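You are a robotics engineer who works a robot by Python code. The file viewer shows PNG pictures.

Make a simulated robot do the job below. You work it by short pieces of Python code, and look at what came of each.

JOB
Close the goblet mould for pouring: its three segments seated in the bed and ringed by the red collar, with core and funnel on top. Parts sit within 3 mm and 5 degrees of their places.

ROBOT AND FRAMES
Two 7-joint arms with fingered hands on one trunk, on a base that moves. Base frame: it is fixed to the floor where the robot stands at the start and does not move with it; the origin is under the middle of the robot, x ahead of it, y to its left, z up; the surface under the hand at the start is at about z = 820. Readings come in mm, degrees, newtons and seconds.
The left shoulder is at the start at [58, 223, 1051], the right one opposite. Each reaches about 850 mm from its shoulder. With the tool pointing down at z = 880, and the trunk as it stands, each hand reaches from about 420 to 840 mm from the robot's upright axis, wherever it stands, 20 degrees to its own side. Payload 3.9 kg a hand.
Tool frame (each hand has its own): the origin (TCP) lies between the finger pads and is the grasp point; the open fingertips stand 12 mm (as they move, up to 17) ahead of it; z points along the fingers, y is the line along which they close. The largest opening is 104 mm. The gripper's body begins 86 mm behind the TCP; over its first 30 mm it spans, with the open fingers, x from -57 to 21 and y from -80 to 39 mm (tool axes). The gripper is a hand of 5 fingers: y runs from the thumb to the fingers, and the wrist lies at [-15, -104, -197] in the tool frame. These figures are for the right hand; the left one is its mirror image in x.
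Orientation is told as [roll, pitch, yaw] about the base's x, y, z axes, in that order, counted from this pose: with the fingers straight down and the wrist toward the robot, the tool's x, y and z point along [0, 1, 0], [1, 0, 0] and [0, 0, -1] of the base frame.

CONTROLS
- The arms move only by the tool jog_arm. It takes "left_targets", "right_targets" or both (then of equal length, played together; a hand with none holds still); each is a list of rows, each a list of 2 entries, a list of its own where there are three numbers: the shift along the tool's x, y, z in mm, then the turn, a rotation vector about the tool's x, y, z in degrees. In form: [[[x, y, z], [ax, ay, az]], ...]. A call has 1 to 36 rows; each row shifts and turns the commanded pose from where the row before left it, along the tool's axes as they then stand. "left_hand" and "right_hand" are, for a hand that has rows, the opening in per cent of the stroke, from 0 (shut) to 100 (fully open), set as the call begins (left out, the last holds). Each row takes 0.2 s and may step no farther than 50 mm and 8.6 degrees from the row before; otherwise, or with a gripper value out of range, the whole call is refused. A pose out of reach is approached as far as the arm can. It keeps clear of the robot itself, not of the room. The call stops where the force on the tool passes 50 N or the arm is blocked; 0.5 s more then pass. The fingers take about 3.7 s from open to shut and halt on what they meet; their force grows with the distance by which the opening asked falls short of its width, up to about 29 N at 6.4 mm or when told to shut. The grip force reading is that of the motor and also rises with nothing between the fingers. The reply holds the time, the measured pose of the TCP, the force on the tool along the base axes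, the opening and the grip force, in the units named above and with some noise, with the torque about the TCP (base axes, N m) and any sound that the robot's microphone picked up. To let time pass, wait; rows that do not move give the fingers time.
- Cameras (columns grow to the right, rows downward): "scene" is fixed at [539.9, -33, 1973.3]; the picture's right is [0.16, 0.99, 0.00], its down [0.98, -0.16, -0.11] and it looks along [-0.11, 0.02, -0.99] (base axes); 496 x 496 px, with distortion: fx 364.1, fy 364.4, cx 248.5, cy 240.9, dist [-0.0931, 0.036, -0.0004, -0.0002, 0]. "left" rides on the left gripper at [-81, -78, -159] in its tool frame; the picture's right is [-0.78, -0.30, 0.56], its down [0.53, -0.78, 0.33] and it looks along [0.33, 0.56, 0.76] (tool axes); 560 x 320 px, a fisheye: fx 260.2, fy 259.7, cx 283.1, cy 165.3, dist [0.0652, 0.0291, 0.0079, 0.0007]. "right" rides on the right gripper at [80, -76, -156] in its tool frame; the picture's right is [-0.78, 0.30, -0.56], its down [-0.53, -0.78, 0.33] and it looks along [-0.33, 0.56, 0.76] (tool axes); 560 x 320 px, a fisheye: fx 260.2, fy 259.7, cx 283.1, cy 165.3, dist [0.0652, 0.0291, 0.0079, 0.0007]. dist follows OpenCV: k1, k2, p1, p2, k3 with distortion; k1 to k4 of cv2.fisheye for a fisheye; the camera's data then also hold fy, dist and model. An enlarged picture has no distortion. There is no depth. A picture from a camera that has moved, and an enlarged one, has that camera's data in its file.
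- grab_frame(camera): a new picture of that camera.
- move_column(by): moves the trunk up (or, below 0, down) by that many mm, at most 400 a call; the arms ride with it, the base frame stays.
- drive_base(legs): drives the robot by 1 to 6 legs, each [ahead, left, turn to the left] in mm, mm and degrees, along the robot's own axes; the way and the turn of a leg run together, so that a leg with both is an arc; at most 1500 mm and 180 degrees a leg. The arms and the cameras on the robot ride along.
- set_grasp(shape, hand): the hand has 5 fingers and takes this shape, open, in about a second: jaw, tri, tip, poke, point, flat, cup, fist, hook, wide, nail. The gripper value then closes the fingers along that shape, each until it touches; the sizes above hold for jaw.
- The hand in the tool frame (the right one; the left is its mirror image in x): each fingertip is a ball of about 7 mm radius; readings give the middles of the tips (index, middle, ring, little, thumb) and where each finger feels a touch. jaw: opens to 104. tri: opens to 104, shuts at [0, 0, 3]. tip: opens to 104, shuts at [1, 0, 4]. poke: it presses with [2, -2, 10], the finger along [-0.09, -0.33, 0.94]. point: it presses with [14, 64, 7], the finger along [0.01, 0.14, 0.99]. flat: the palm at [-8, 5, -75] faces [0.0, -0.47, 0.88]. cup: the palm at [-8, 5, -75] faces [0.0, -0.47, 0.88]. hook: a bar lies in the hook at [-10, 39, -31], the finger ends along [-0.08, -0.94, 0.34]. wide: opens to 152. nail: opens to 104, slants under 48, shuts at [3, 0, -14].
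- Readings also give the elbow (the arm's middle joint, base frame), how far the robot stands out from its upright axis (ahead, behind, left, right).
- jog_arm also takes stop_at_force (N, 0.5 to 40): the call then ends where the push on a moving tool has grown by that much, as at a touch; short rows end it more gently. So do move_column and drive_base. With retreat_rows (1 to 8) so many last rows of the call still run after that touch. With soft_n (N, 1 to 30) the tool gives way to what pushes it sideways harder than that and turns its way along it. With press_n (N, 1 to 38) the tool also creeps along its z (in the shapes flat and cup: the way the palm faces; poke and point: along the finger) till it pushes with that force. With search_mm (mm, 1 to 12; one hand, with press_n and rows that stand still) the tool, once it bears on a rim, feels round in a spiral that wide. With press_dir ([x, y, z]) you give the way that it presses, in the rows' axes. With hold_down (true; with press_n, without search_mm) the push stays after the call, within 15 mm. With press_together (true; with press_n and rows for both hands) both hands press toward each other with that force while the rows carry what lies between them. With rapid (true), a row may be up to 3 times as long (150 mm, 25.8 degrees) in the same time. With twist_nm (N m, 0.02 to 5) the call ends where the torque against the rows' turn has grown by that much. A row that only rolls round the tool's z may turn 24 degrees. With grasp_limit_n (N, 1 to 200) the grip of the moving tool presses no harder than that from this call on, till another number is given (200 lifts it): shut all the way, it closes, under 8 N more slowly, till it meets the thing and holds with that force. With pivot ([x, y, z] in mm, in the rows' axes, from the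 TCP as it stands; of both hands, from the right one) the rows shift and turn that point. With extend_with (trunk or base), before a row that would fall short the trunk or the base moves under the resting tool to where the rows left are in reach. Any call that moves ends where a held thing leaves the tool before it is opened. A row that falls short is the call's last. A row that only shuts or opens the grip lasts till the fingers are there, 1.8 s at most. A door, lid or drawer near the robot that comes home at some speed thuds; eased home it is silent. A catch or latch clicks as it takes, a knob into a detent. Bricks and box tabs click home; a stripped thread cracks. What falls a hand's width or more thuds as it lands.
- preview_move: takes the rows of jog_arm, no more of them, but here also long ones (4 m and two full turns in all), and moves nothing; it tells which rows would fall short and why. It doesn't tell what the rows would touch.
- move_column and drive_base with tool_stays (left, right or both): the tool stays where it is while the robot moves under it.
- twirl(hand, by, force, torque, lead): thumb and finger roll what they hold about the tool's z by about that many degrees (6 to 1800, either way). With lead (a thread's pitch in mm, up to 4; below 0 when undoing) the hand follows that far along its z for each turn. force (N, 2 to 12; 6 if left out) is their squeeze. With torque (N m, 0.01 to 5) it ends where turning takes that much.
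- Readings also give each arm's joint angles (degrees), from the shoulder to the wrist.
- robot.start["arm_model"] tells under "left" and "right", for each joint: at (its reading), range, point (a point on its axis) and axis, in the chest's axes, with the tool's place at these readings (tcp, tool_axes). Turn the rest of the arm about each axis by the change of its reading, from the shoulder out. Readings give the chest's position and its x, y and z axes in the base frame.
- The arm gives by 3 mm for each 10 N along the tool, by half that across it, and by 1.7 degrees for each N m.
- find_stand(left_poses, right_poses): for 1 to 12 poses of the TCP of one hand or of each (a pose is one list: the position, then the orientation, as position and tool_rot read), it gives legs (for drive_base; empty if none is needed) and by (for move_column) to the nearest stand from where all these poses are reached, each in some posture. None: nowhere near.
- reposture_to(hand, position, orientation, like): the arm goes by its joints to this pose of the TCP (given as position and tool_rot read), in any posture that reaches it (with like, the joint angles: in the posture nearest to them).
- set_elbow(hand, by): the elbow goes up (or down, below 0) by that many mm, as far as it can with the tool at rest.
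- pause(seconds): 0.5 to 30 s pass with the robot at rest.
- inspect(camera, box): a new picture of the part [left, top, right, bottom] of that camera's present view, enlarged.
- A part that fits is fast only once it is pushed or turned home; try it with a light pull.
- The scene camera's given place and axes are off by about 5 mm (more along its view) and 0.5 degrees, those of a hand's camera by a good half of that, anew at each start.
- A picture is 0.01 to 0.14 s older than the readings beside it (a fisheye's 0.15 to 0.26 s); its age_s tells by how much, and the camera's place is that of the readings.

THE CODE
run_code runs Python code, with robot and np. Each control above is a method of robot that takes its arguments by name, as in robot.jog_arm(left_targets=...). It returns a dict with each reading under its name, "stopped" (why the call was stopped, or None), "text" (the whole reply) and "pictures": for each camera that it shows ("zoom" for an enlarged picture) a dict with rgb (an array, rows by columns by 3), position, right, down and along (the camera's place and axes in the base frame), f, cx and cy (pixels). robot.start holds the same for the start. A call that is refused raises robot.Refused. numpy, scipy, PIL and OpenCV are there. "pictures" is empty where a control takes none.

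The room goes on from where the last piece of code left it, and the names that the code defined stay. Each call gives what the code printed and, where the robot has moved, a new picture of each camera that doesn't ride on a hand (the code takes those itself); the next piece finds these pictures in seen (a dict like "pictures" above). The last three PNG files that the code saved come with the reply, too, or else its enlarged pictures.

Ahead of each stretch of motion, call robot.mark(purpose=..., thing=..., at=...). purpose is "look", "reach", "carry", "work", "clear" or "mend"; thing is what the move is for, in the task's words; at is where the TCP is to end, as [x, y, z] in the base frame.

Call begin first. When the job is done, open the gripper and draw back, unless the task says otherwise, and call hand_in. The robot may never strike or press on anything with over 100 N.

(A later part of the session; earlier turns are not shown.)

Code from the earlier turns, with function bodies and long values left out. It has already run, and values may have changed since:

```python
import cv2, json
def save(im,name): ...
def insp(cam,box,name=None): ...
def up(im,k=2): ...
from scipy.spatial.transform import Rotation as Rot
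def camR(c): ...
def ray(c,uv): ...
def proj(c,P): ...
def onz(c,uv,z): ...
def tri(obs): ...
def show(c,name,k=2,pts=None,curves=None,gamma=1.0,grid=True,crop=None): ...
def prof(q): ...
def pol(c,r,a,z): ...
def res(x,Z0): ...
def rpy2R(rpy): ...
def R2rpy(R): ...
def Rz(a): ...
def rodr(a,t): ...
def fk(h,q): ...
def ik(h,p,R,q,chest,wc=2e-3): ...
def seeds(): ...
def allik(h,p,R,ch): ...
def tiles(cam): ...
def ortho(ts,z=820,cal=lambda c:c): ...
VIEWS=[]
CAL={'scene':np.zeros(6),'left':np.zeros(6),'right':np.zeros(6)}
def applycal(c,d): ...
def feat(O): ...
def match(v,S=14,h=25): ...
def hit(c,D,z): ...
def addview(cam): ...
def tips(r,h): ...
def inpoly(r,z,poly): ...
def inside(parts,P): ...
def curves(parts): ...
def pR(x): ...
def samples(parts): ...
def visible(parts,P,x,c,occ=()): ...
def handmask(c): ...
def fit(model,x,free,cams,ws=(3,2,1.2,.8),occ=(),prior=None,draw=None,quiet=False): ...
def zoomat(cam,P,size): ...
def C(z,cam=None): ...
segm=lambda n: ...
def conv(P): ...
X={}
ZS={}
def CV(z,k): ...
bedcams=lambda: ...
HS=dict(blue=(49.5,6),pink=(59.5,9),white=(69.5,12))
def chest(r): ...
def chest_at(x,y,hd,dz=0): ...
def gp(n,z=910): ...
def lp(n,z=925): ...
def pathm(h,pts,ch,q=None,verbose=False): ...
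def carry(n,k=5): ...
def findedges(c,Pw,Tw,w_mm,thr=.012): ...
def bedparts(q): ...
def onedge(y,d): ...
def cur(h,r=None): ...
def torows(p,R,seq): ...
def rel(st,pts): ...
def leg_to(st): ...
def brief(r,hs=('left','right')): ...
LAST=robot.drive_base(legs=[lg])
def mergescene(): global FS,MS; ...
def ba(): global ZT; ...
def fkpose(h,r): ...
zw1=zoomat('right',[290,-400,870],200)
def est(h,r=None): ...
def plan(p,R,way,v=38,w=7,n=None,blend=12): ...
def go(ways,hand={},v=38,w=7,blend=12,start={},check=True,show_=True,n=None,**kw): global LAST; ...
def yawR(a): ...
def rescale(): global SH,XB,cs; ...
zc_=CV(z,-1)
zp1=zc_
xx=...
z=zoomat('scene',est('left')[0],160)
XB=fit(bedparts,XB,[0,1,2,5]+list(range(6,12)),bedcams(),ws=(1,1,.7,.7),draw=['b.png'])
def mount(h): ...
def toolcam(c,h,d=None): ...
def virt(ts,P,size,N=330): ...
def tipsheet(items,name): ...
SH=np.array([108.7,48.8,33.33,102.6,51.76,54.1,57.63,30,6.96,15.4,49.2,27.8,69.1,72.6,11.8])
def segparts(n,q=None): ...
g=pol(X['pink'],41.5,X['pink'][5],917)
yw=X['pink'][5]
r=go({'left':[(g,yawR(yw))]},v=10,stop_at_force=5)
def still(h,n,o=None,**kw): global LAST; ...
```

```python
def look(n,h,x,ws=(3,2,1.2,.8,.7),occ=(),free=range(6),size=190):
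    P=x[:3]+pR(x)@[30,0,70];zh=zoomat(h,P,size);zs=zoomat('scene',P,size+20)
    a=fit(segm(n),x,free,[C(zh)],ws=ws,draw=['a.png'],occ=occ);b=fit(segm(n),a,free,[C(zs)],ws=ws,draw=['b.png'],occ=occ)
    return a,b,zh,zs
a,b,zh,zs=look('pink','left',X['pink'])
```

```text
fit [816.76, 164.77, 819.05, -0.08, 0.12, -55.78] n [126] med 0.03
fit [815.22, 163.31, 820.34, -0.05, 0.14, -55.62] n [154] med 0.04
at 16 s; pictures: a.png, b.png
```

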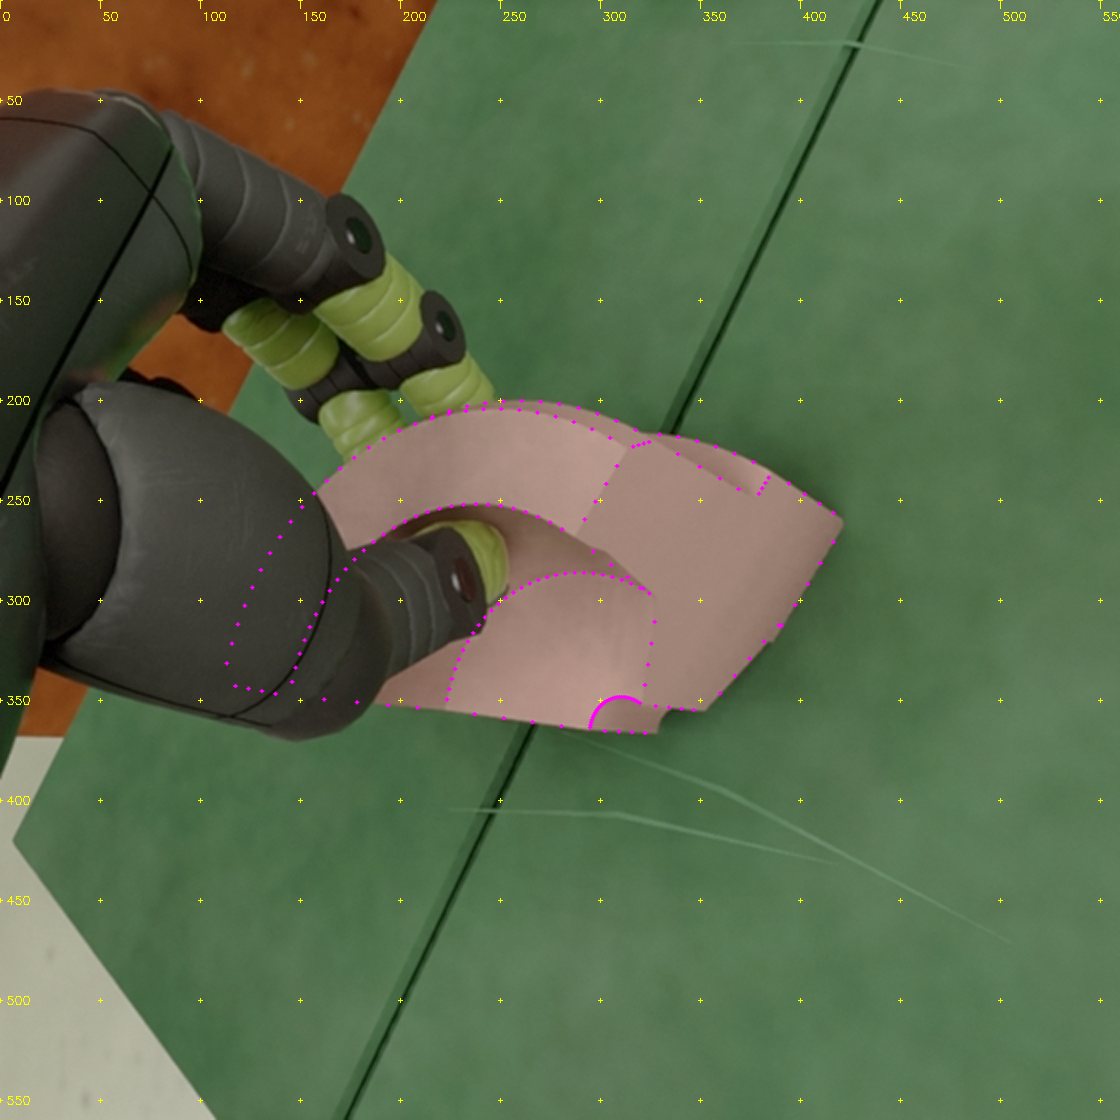

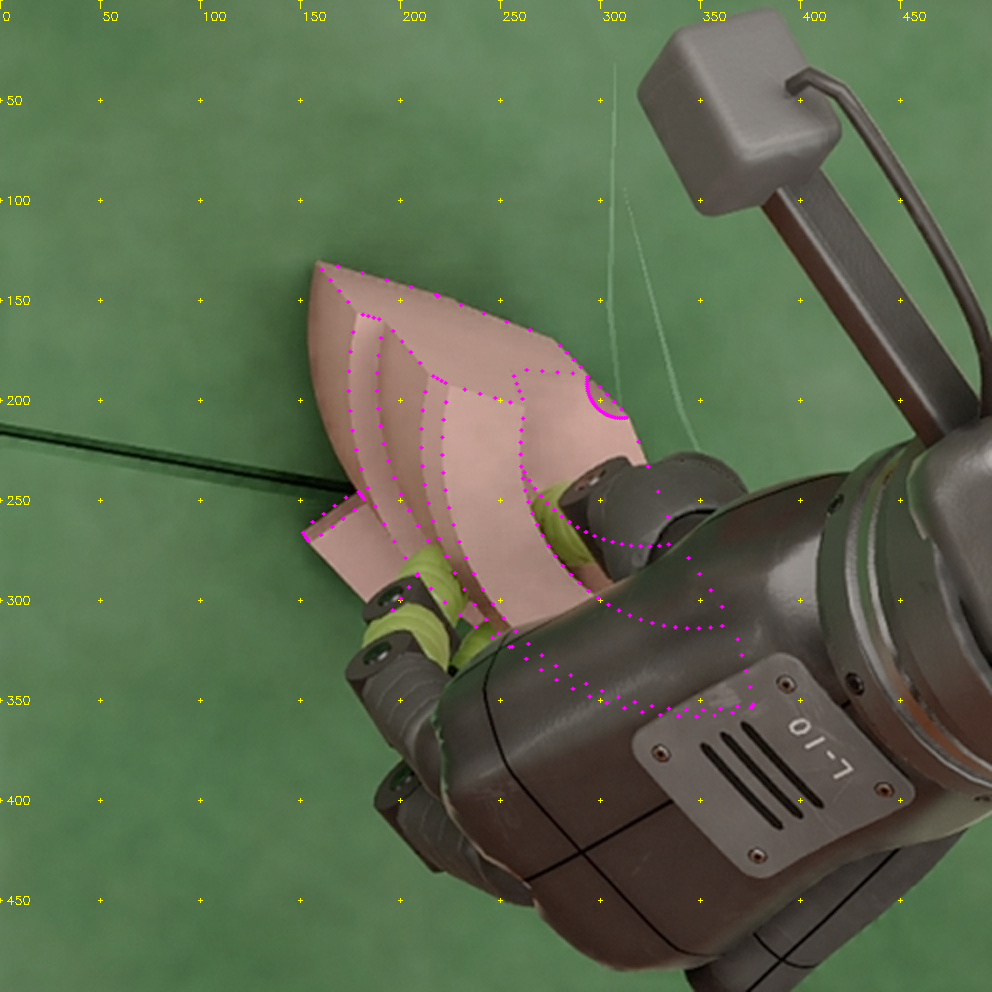

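```python
def inhand(n,h,zh,x):
    c=C(zh);Rc=camR(c);tc=toolcam(zh,h);Rt=camR(tc)@Rc.T
    return Rt@(x[:3]-c['position'])+tc['position'],Rt@pR(x)
def tox(p,R):
    z=R[:,2];ax=np.cross([0,0,1],z);s=np.linalg.norm(ax);rv=ax/max(s,1e-12)*np.arctan2(s,z[2]);Y=Rot.from_rotvec(rv).as_matrix().T@R
    return np.r_[p,np.degrees(rv[:2]),np.degrees(np.arctan2(Y[1,0],Y[0,0]))]
def heldx(h,G): p,R=est(h);return tox(p+R@G[0],R@G[1])
G=inhand('pink','left',zh,a);print(G[0])
TA=dict(white=XB[5]-360,pink=XB[5]+130-360,blue=XB[5]+240-360)
robot.mark(purpose='carry',thing='pink mould segment',at=pol(XB,41.5,TA['pink'],933).round().tolist())
p,R=est('left');go({'left':[(p+[0,0,48],R)]},v=14)
a,b,zh,zs=look('pink','left',heldx('left',G));G=inhand('pink','left',zh,a);print(G[0])
```

```text
[  2.2 -40.5 100.1]
t 17.7 stopped None ["left joints allow a turn about the tool's z of: [10.0, -140.0]", 'robot x, y, heading: [173.5, 377.4, -57.6]']
  left position=[839.7, 129.6, 967.4] tool_rot=[0.1, -0.2, -56.2] ft_force=[0.8, 0.2, -2.1] wrist_torque=[-0.01, -0.01, -0.03] grip_width=10.4 grasp_force=28.7 fingertips=[[-10.3, 13.3, 4.0], [10.2, 12.5, 3.0], [25.0, -4.0, -66.2], [36.3, -5.3, -69.8], [-0.5, -13.0, 2.8]] touch=[[-9.6, 8.9, 3.9], [9.4, 9.3, 3.8], None, None, [0.3, -8.0, 3.6]] joint angles=[86.7, 67.1, -84.9, 85.5, -106.6, 55.3, -155.8] elbow=[696.6, 513.8, 1167.7]
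  est [array([839.6, 129.5, 965.8])]
fit [815.23, 162.41, 863.46, -0.64, -1.2, -54.71] n [133] med 0.03
fit [814.06, 161.28, 863.06, -0.59, -1.05, -54.54] n [158] med 0.03
[ -0.8 -39.7 102.9]
at 18 s; pictures: scene, a.png, b.png
```

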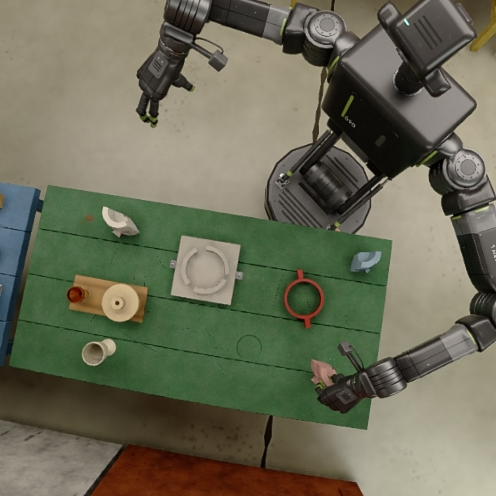

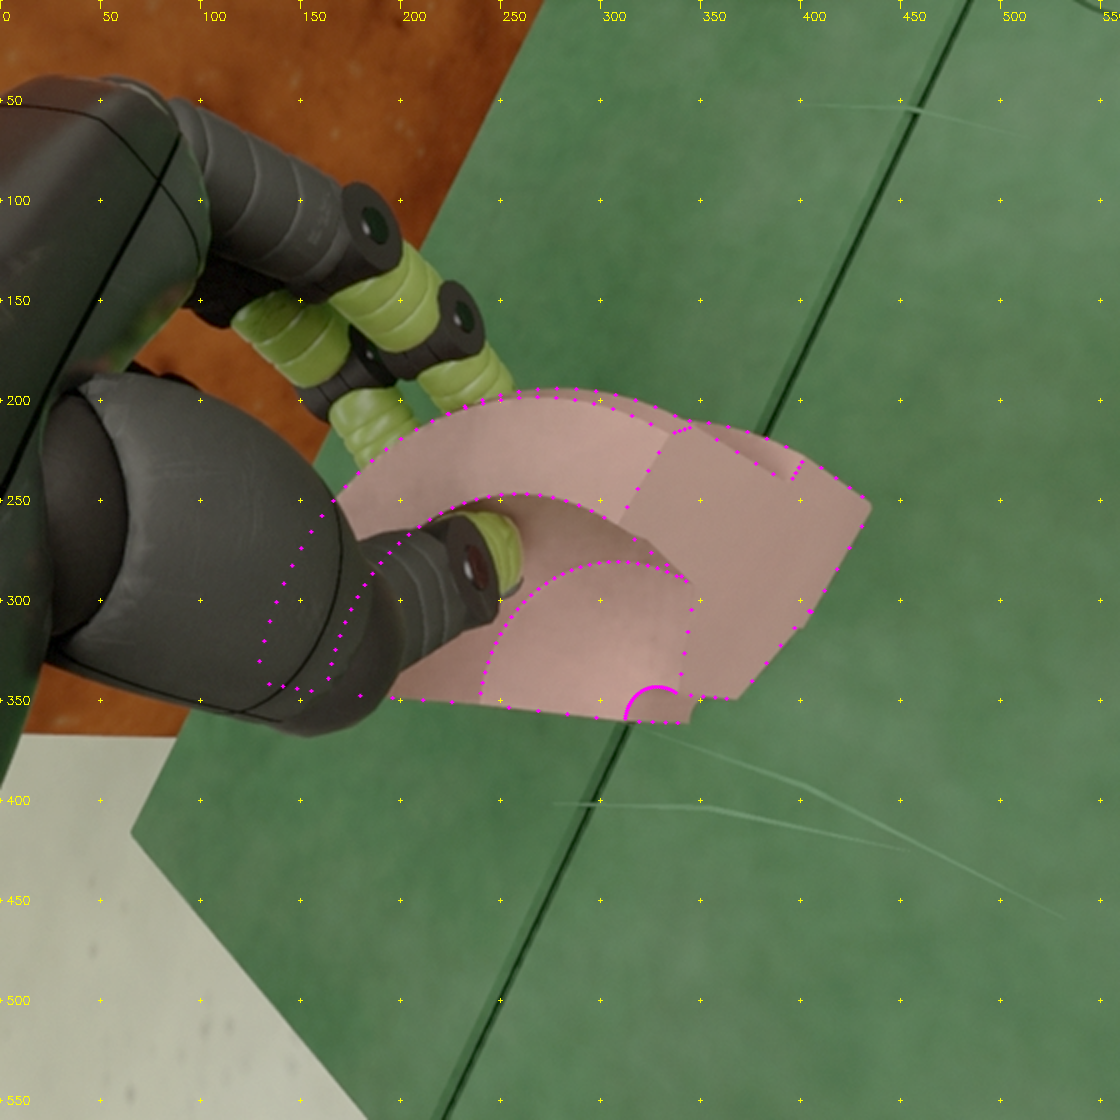

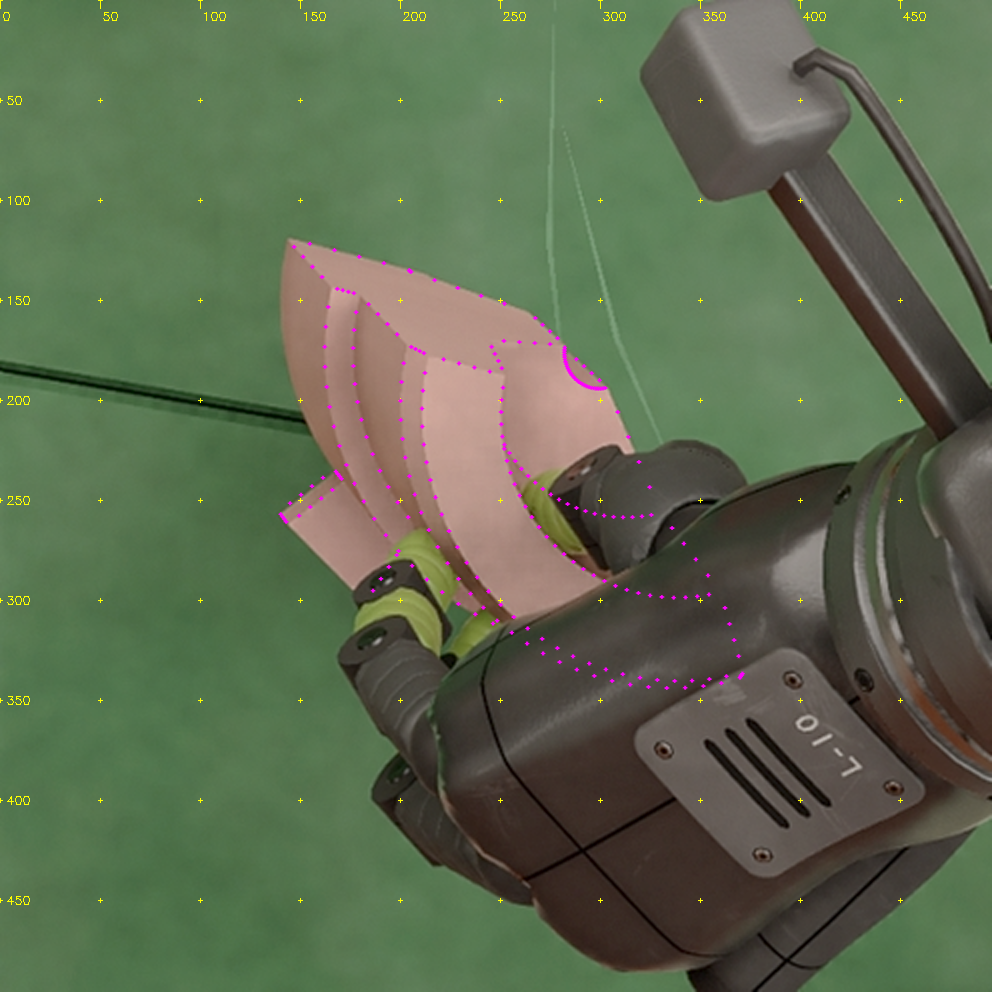

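```python
def toolfor(x,G): R=pR(x)@G[1].T;return x[:3]-R@G[0],R
def seat(n,dz=0,dr=0): return np.r_[pol(XB,dr,TA[n],XB[2]+dz),0,0,TA[n]]
go({'left':[toolfor(seat('pink',23,-1),G)]},v=32)
def rel_to_bed(n,h,G,occ=()):
    a,b,zh,zs=look(n,h,heldx(h,G),occ=occ,size=210)
    zz=zoomat(h,XB[:3],190);xb=fit(bedparts,XB,[0,1,2,5],[C(zz)],ws=(3,2,1,.7),occ=[(segparts(n),a)]+list(occ),draw=['c.png'])
    D=pR(XB)@pR(xb).T;a2=tox(D@(a[:3]-xb[:3])+XB[:3],D@pR(a))
    for nm,x in (('hand',a2),('scene',b)): print(nm,'radial,tang,z',(Rz(-TA[n])@(x[:3]-XB[:3])).round(2).tolist(),'key',(Rz(-TA[n])@(x[:3]+pR(x)@[65,0,0]-XB[:3])-[65,0,0]).round(2).tolist(),'tilt',x[3:5].round(2).tolist(),'dyaw %.2f'%((x[5]-TA[n]+180)%360-180))
    return a2,b,inhand(n,h,zh,a)
a,b,G=rel_to_bed('pink','left',G);print(G[0])
```

```text
t 21.6 stopped None ["left joints allow a turn about the tool's z of: [40.0, -30.0]", 'robot x, y, heading: [173.5, 377.4, -57.6]']
  left position=[500.6, -191.0, 960.7] tool_rot=[-0.2, 1.1, -50.6] ft_force=[-0.1, -0.4, -2.2] wrist_torque=[-0.03, -0.02, 0.01] grip_width=10.3 grasp_force=29.1 fingertips=[[-10.3, 13.3, 4.0], [7.9, 13.5, 3.7], [25.0, -4.0, -66.2], [36.3, -5.3, -69.8], [-1.3, -13.2, 3.3]] touch=[[-9.2, 8.6, 4.2], [6.7, 9.5, 3.8], None, None, [-0.3, -7.7, 2.6]] joint angles=[90.4, -0.1, -89.2, 51.7, -123.7, 71.6, -115.7] elbow=[530.0, 192.3, 1165.8]
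  est [array([ 501.3, -191.7,  960.7])]
fit [472.68, -161.19, 858.68, -0.61, 0.12, -49.52] n [129] med 0.04
fit [474.0, -159.79, 854.67, 0.05, -0.78, -49.35] n [54] med 0.08
fit [476.21, -162.02, 834.05, 0.0, 0.0, 180.95, 58.29, 60.46, 73.4, 12.26, 3.17, 0.73] n [274] med 0.04
hand radial,tang,z [-2.94, -2.13, 24.63] key [-2.94, -2.65, 25.07] tilt [-0.61, 0.12] dyaw -0.47
scene radial,tang,z [-1.65, -0.69, 19.49] key [-1.65, -1.07, 20.01] tilt [0.05, -0.78] dyaw -0.33
[ -2.3 -38.9 103.5]
at 22 s; pictures: scene, a.png, b.png, c.png
```

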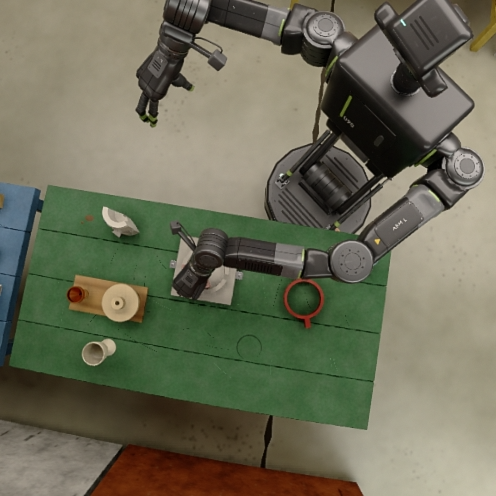

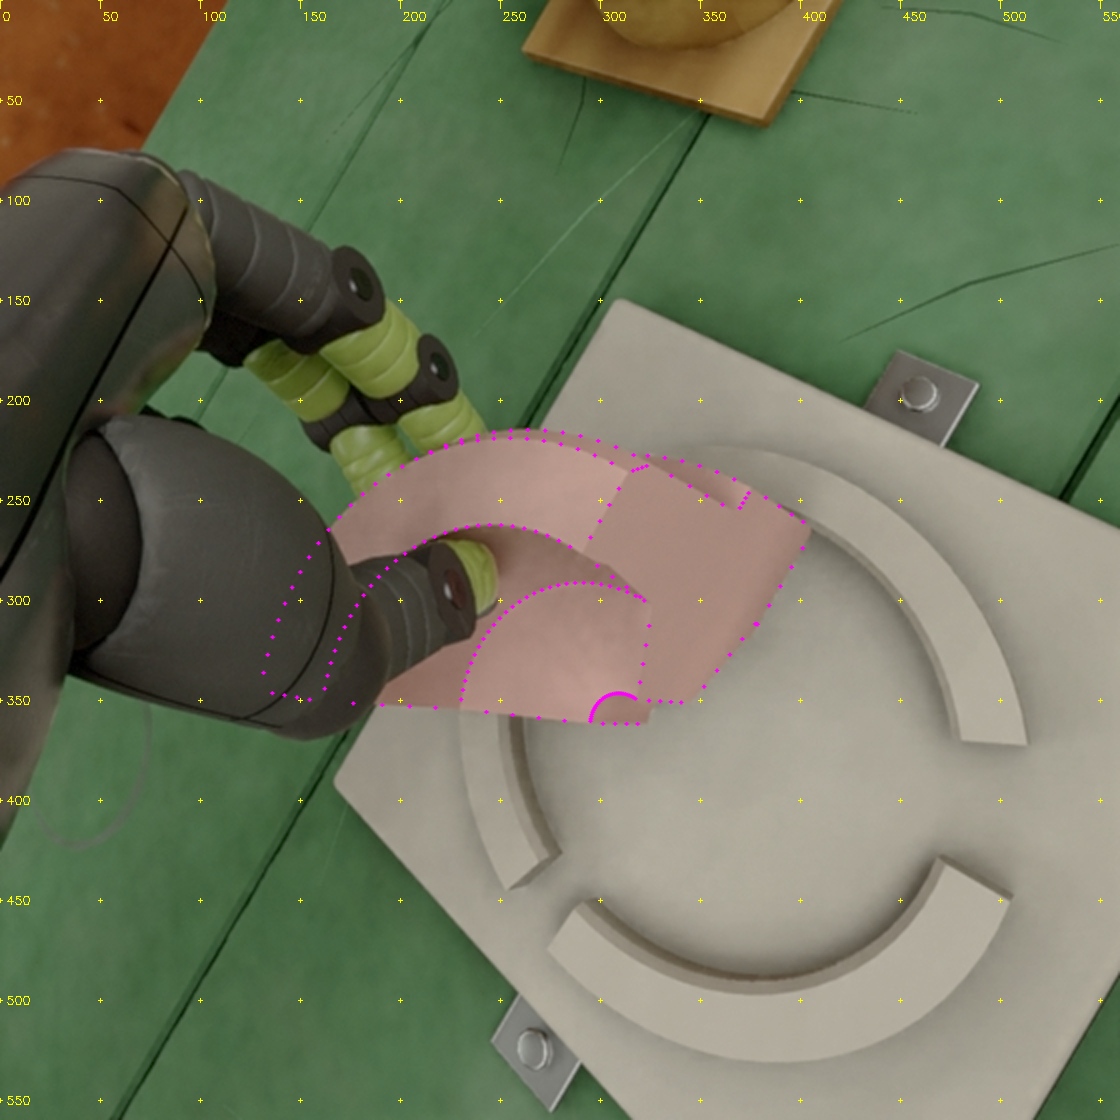

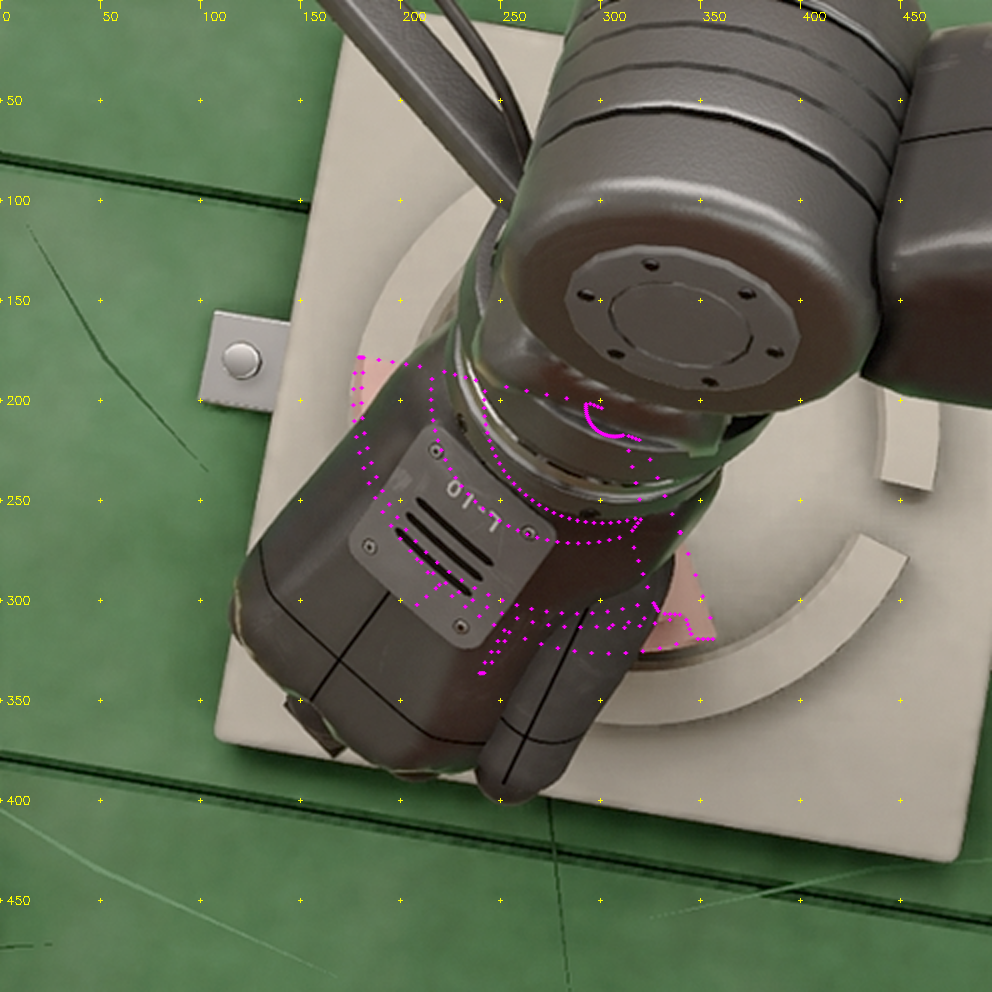

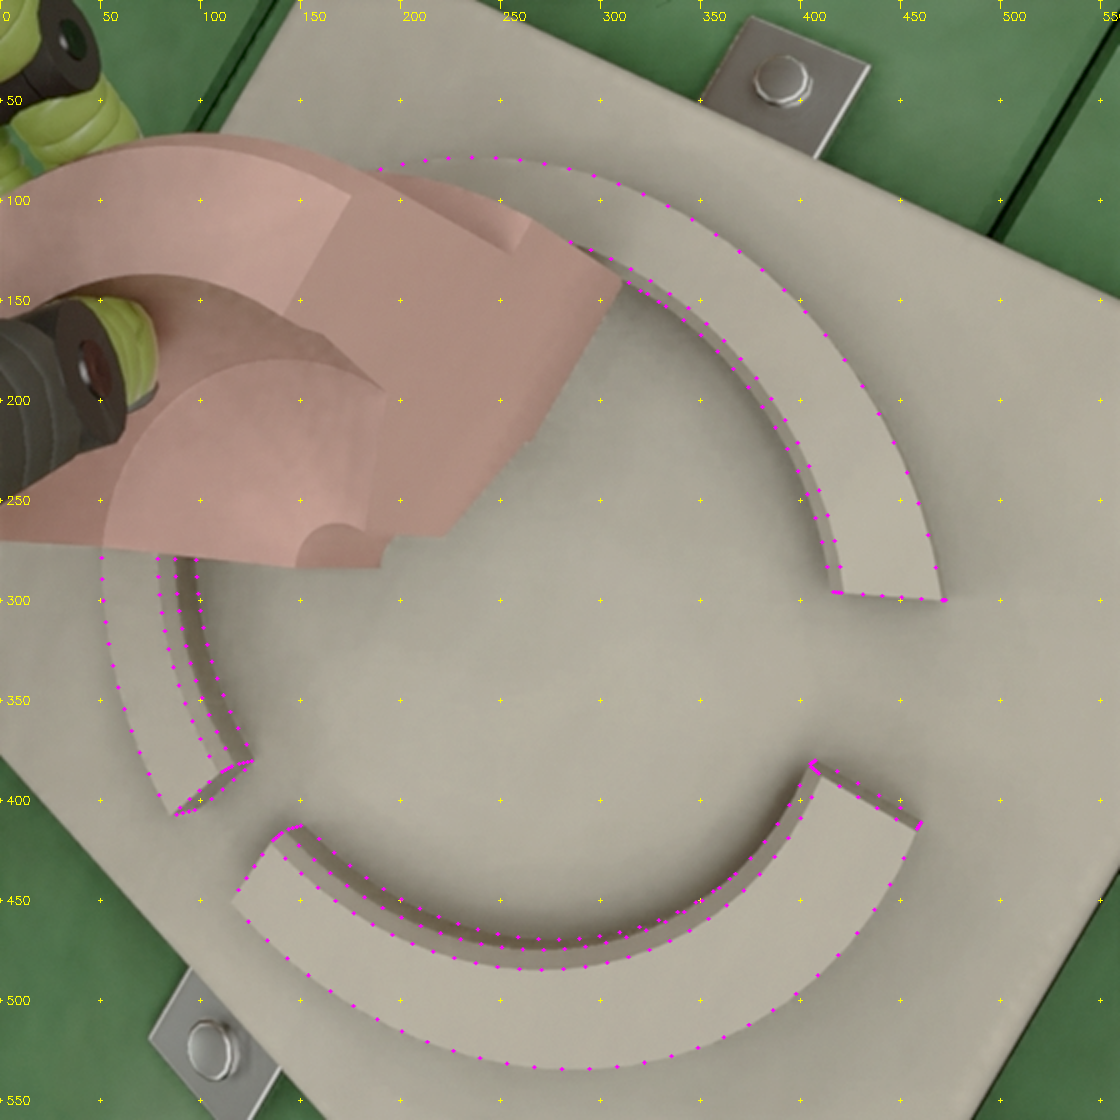

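```python
def movecam(c,xb):
    D=pR(XB)@pR(xb).T;o=dict(c);o['position']=D@(c['position']-xb[:3])+XB[:3];o['right'],o['down'],o['along']=(D@camR(c)).T;return o
def bigmask(c,dark=105):
    c=dict(c);c['dark']=dark;m=handmask(c);m=cv2.morphologyEx(m,cv2.MORPH_CLOSE,np.ones((17,17),np.uint8));c['hm']=m;return c
def report(n,x,nm=''): print(nm,'radial,tang,z',(Rz(-TA[n])@(x[:3]-XB[:3])).round(2).tolist(),'key',(Rz(-TA[n])@(x[:3]+pR(x)@[65,0,0]-XB[:3])-[65,0,0]).round(2).tolist(),'tilt',x[3:5].round(2).tolist(),'dyaw %.2f'%((x[5]-TA[n]+180)%360-180))
def rel_to_bed(n,h,G,occ=(),x0=None):
    x=heldx(h,G) if x0 is None else x0;P=x[:3]+pR(x)@[30,0,70];zh=zoomat(h,P,190);zs=bigmask(C(zoomat('scene',P,230)));zz=zoomat(h,XB[:3],190)
    a=fit(segm(n),x,range(6),[C(zh)],ws=(3,2,1.2,.8,.7),occ=occ)
    xb=fit(bedparts,XB,[0,1,2,5],[C(zz)],ws=(3,2,1,.7),occ=[(segparts(n),a)]+list(occ),draw=['c.png'])
    D=pR(XB)@pR(xb).T;a2=tox(D@(a[:3]-xb[:3])+XB[:3],D@pR(a));ch=movecam(C(zh),xb)
    b=fit(segm(n),a2,range(6),[ch,zs],ws=(1.5,1,.8,.7),occ=occ,draw=['a.png','b.png'])
    report(n,a2,'hand');report(n,b,'both');globals()['HC']=movecam(C(zz),xb)
    return a2,b,inhand(n,h,zh,a)
a,b,G=rel_to_bed('pink','left',G)
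zr=zoomat('right',XB[:3]+[0,0,40],260);xb=fit(bedparts,XB,[0,1,2,5],[C(zr)],ws=(3,2,1,.7),occ=[(segparts('pink'),b)]);cr=movecam(C(zr),xb)
report('pink',fit(segm('pink'),b,range(6),[cr,HC],ws=(1.5,1,.8,.7),draw=['c.png']),'right+left')
```

```text
fit [472.74, -161.17, 858.58, -0.61, 0.1, -49.48] n [130] med 0.03
fit [476.21, -162.02, 834.05, 0.0, 0.0, 180.95, 58.29, 60.46, 73.4, 12.26, 3.17, 0.73] n [274] med 0.04
fit [472.13, -159.7, 859.67, -0.58, 0.1, -49.41] n [131, 7] med 0.03
hand radial,tang,z [-2.92, -2.07, 24.53] key [-2.92, -2.55, 24.99] tilt [-0.61, 0.1] dyaw -0.43
both radial,tang,z [-2.93, -2.04, 24.49] key [-2.94, -2.48, 24.92] tilt [-0.58, 0.1] dyaw -0.39
fit [474.75, -161.84, 834.38, 0.0, 0.0, 180.97, 58.29, 60.46, 73.4, 12.26, 3.17, 0.73] n [254] med 0.05
fit [471.66, -159.89, 860.42, -0.68, 0.11, -49.42] n [155, 134] med 0.08
right+left radial,tang,z [-3.1, -2.52, 25.24] key [-3.1, -2.97, 25.75] tilt [-0.68, 0.11] dyaw -0.40
at 22 s; pictures: a.png, b.png, c.png
```

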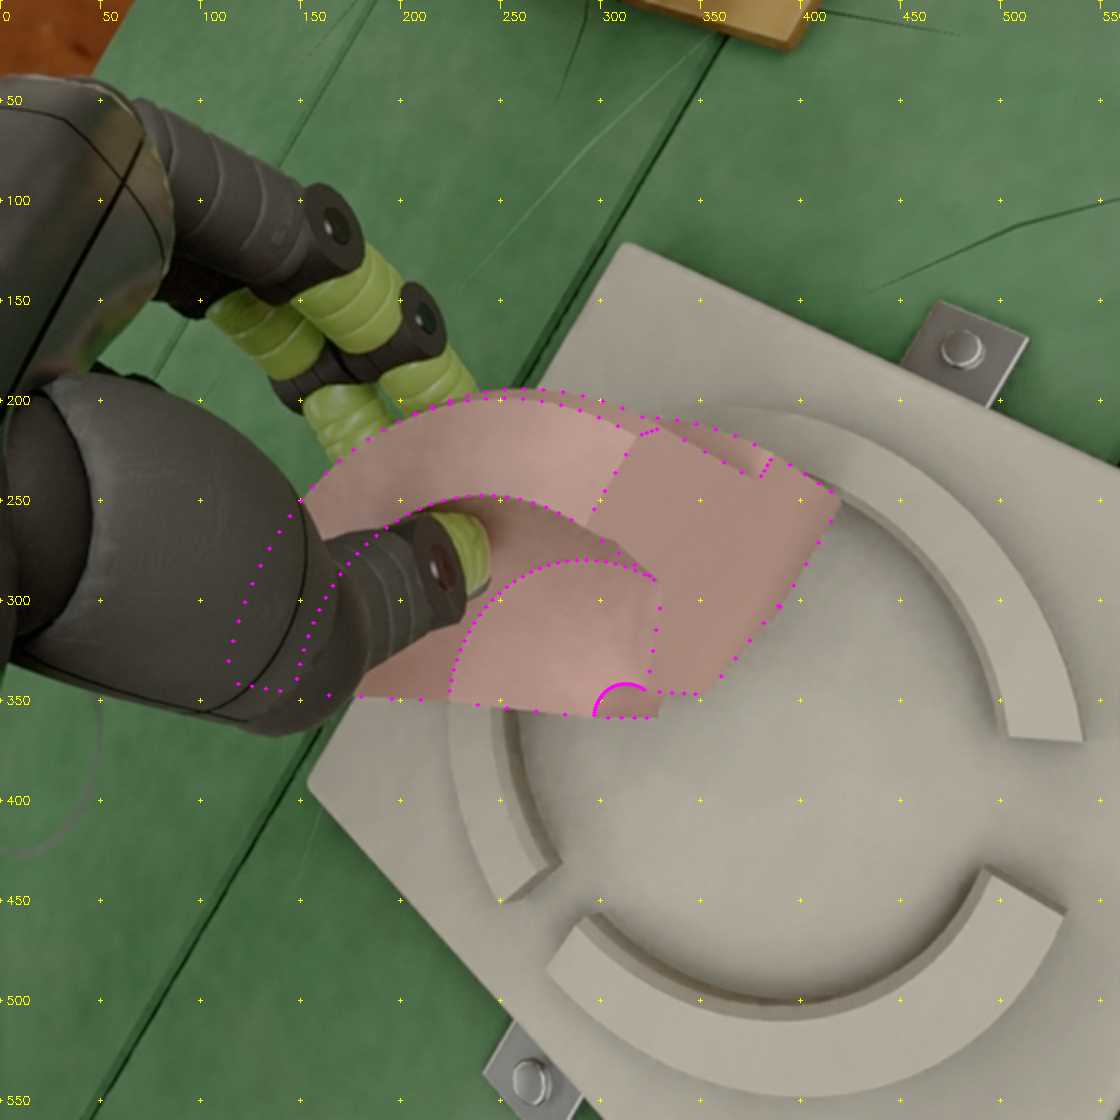

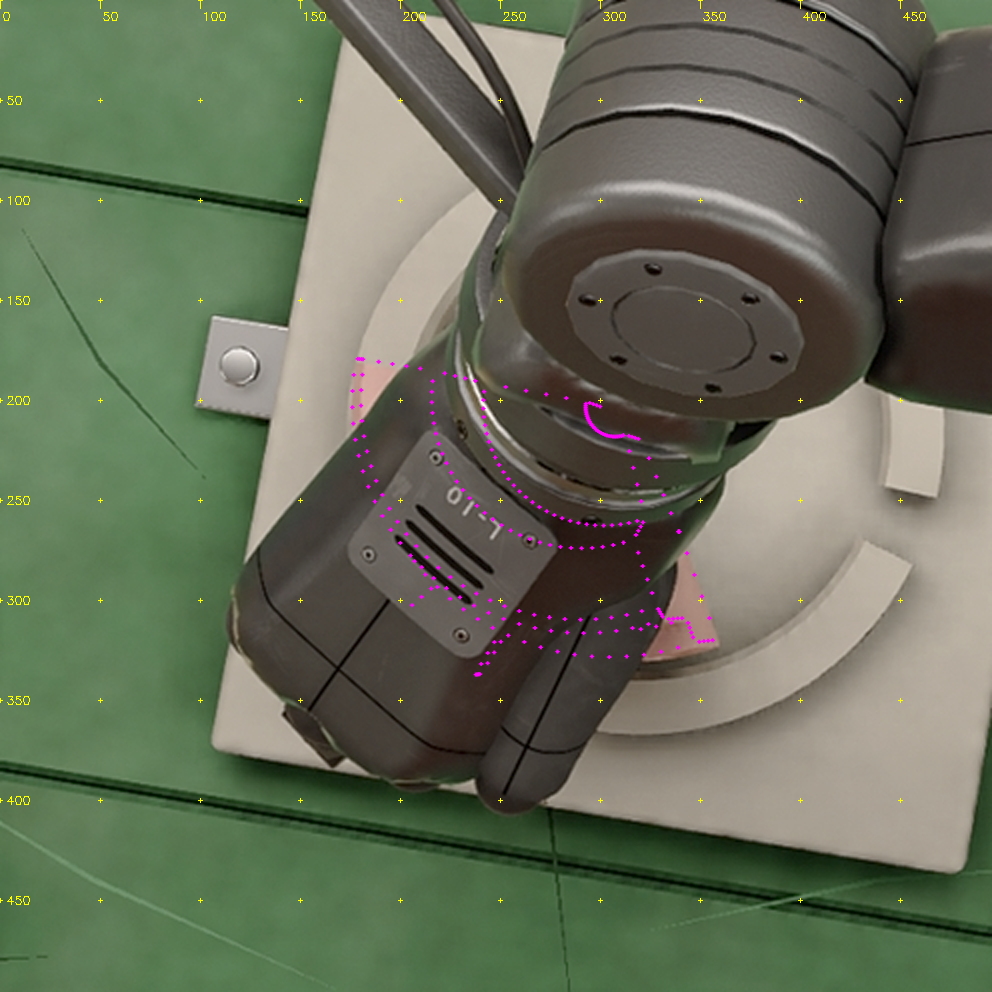

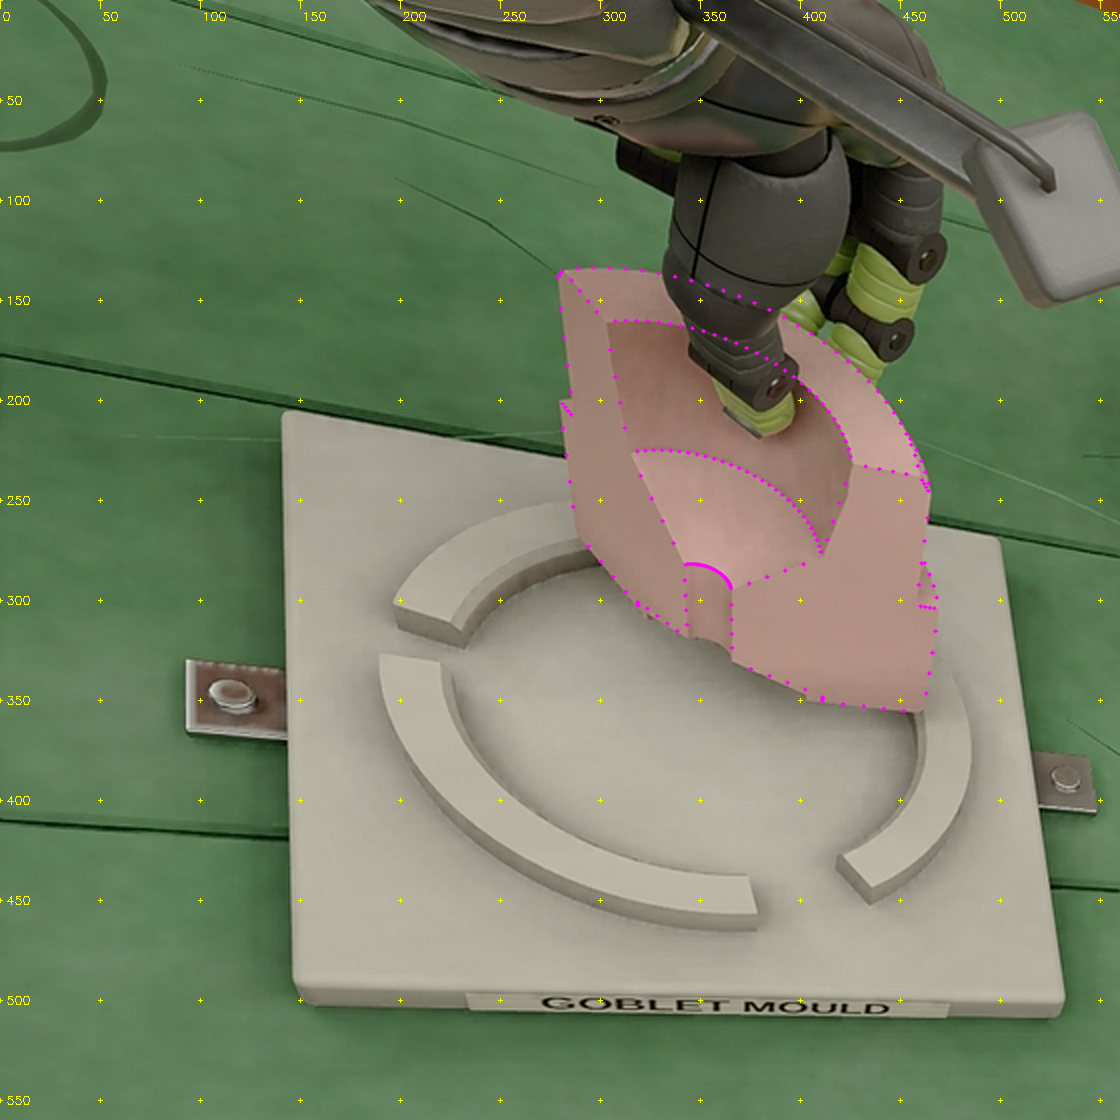

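```python
def moveobj(h,x,targets,**kw):
    p,R=est(h);Gx=(R.T@(x[:3]-p),R.T@pR(x));return go({h:[toolfor(t,Gx) for t in targets]},**kw)
x=b.copy();x[:3]+=[-.2,-.1,.3]
moveobj('left',x,[seat('pink',15.5,0.1)],v=8)
a,b,G=rel_to_bed('pink','left',G)
def other(n,h2,b,occ=()):
    zr=zoomat(h2,XB[:3]+[0,0,40],240);xb=fit(bedparts,XB,[0,1,2,5],[C(zr)],ws=(3,2,1,.7),occ=[(segparts(n),b)]+list(occ));cr=movecam(C(zr),xb)
    x=fit(segm(n),b,range(6),[cr,HC],ws=(1.5,1,.8,.7),draw=['b.png'],occ=occ);report(n,x,'two hands');return x
c=other('pink','right',b)
```

```text
t 23.5 stopped None ["left joints allow a turn about the tool's z of: [40.0, -30.0]", 'robot x, y, heading: [173.5, 377.4, -57.6]']
  left position=[505.4, -192.1, 953.5] tool_rot=[0.3, 1.4, -50.1] ft_force=[0.1, 1.0, -2.1] wrist_torque=[-0.01, -0.03, 0.01] grip_width=10.3 grasp_force=28.9 fingertips=[[-8.3, 12.7, 4.0], [8.9, 14.7, 3.9], [25.0, -4.0, -66.2], [36.3, -5.3, -69.8], [0.1, -11.8, 2.3]] touch=[[-6.7, 9.1, 4.4], [7.0, 9.8, 4.0], None, None, [0.8, -8.5, 2.6]] joint angles=[89.7, -0.8, -89.7, 49.6, -123.7, 71.0, -116.3] elbow=[525.8, 189.5, 1162.5]
  est [array([ 506.1, -192.5,  951. ])]
fit [475.01, -161.42, 850.73, 0.87, 1.12, -48.59] n [134] med 0.03
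fit [475.43, -162.46, 834.15, 0.0, 0.0, 180.93, 58.29, 60.46, 73.4, 12.26, 3.17, 0.73] n [274] med 0.04
fit [475.07, -159.6, 852.05, 0.81, 1.11, -48.63] n [134, 11] med 0.04
hand radial,tang,z [-1.06, 0.37, 16.58] key [-1.08, 0.9, 15.0] tilt [0.87, 1.13] dyaw 0.47
both radial,tang,z [-1.08, 0.25, 16.87] key [-1.1, 0.68, 15.35] tilt [0.81, 1.11] dyaw 0.39
fit [473.87, -162.19, 835.02, 0.0, 0.0, 180.97, 58.29, 60.46, 73.4, 12.26, 3.17, 0.73] n [248] med 0.04
fit [475.9, -158.88, 851.48, 1.19, 1.05, -48.89] n [169, 128] med 0.18
two hands radial,tang,z [-1.08, 1.35, 16.3] key [-1.11, 1.5, 14.5] tilt [1.19, 1.05] dyaw 0.13
at 24 s; pictures: scene, c.png, a.png, b.png
```

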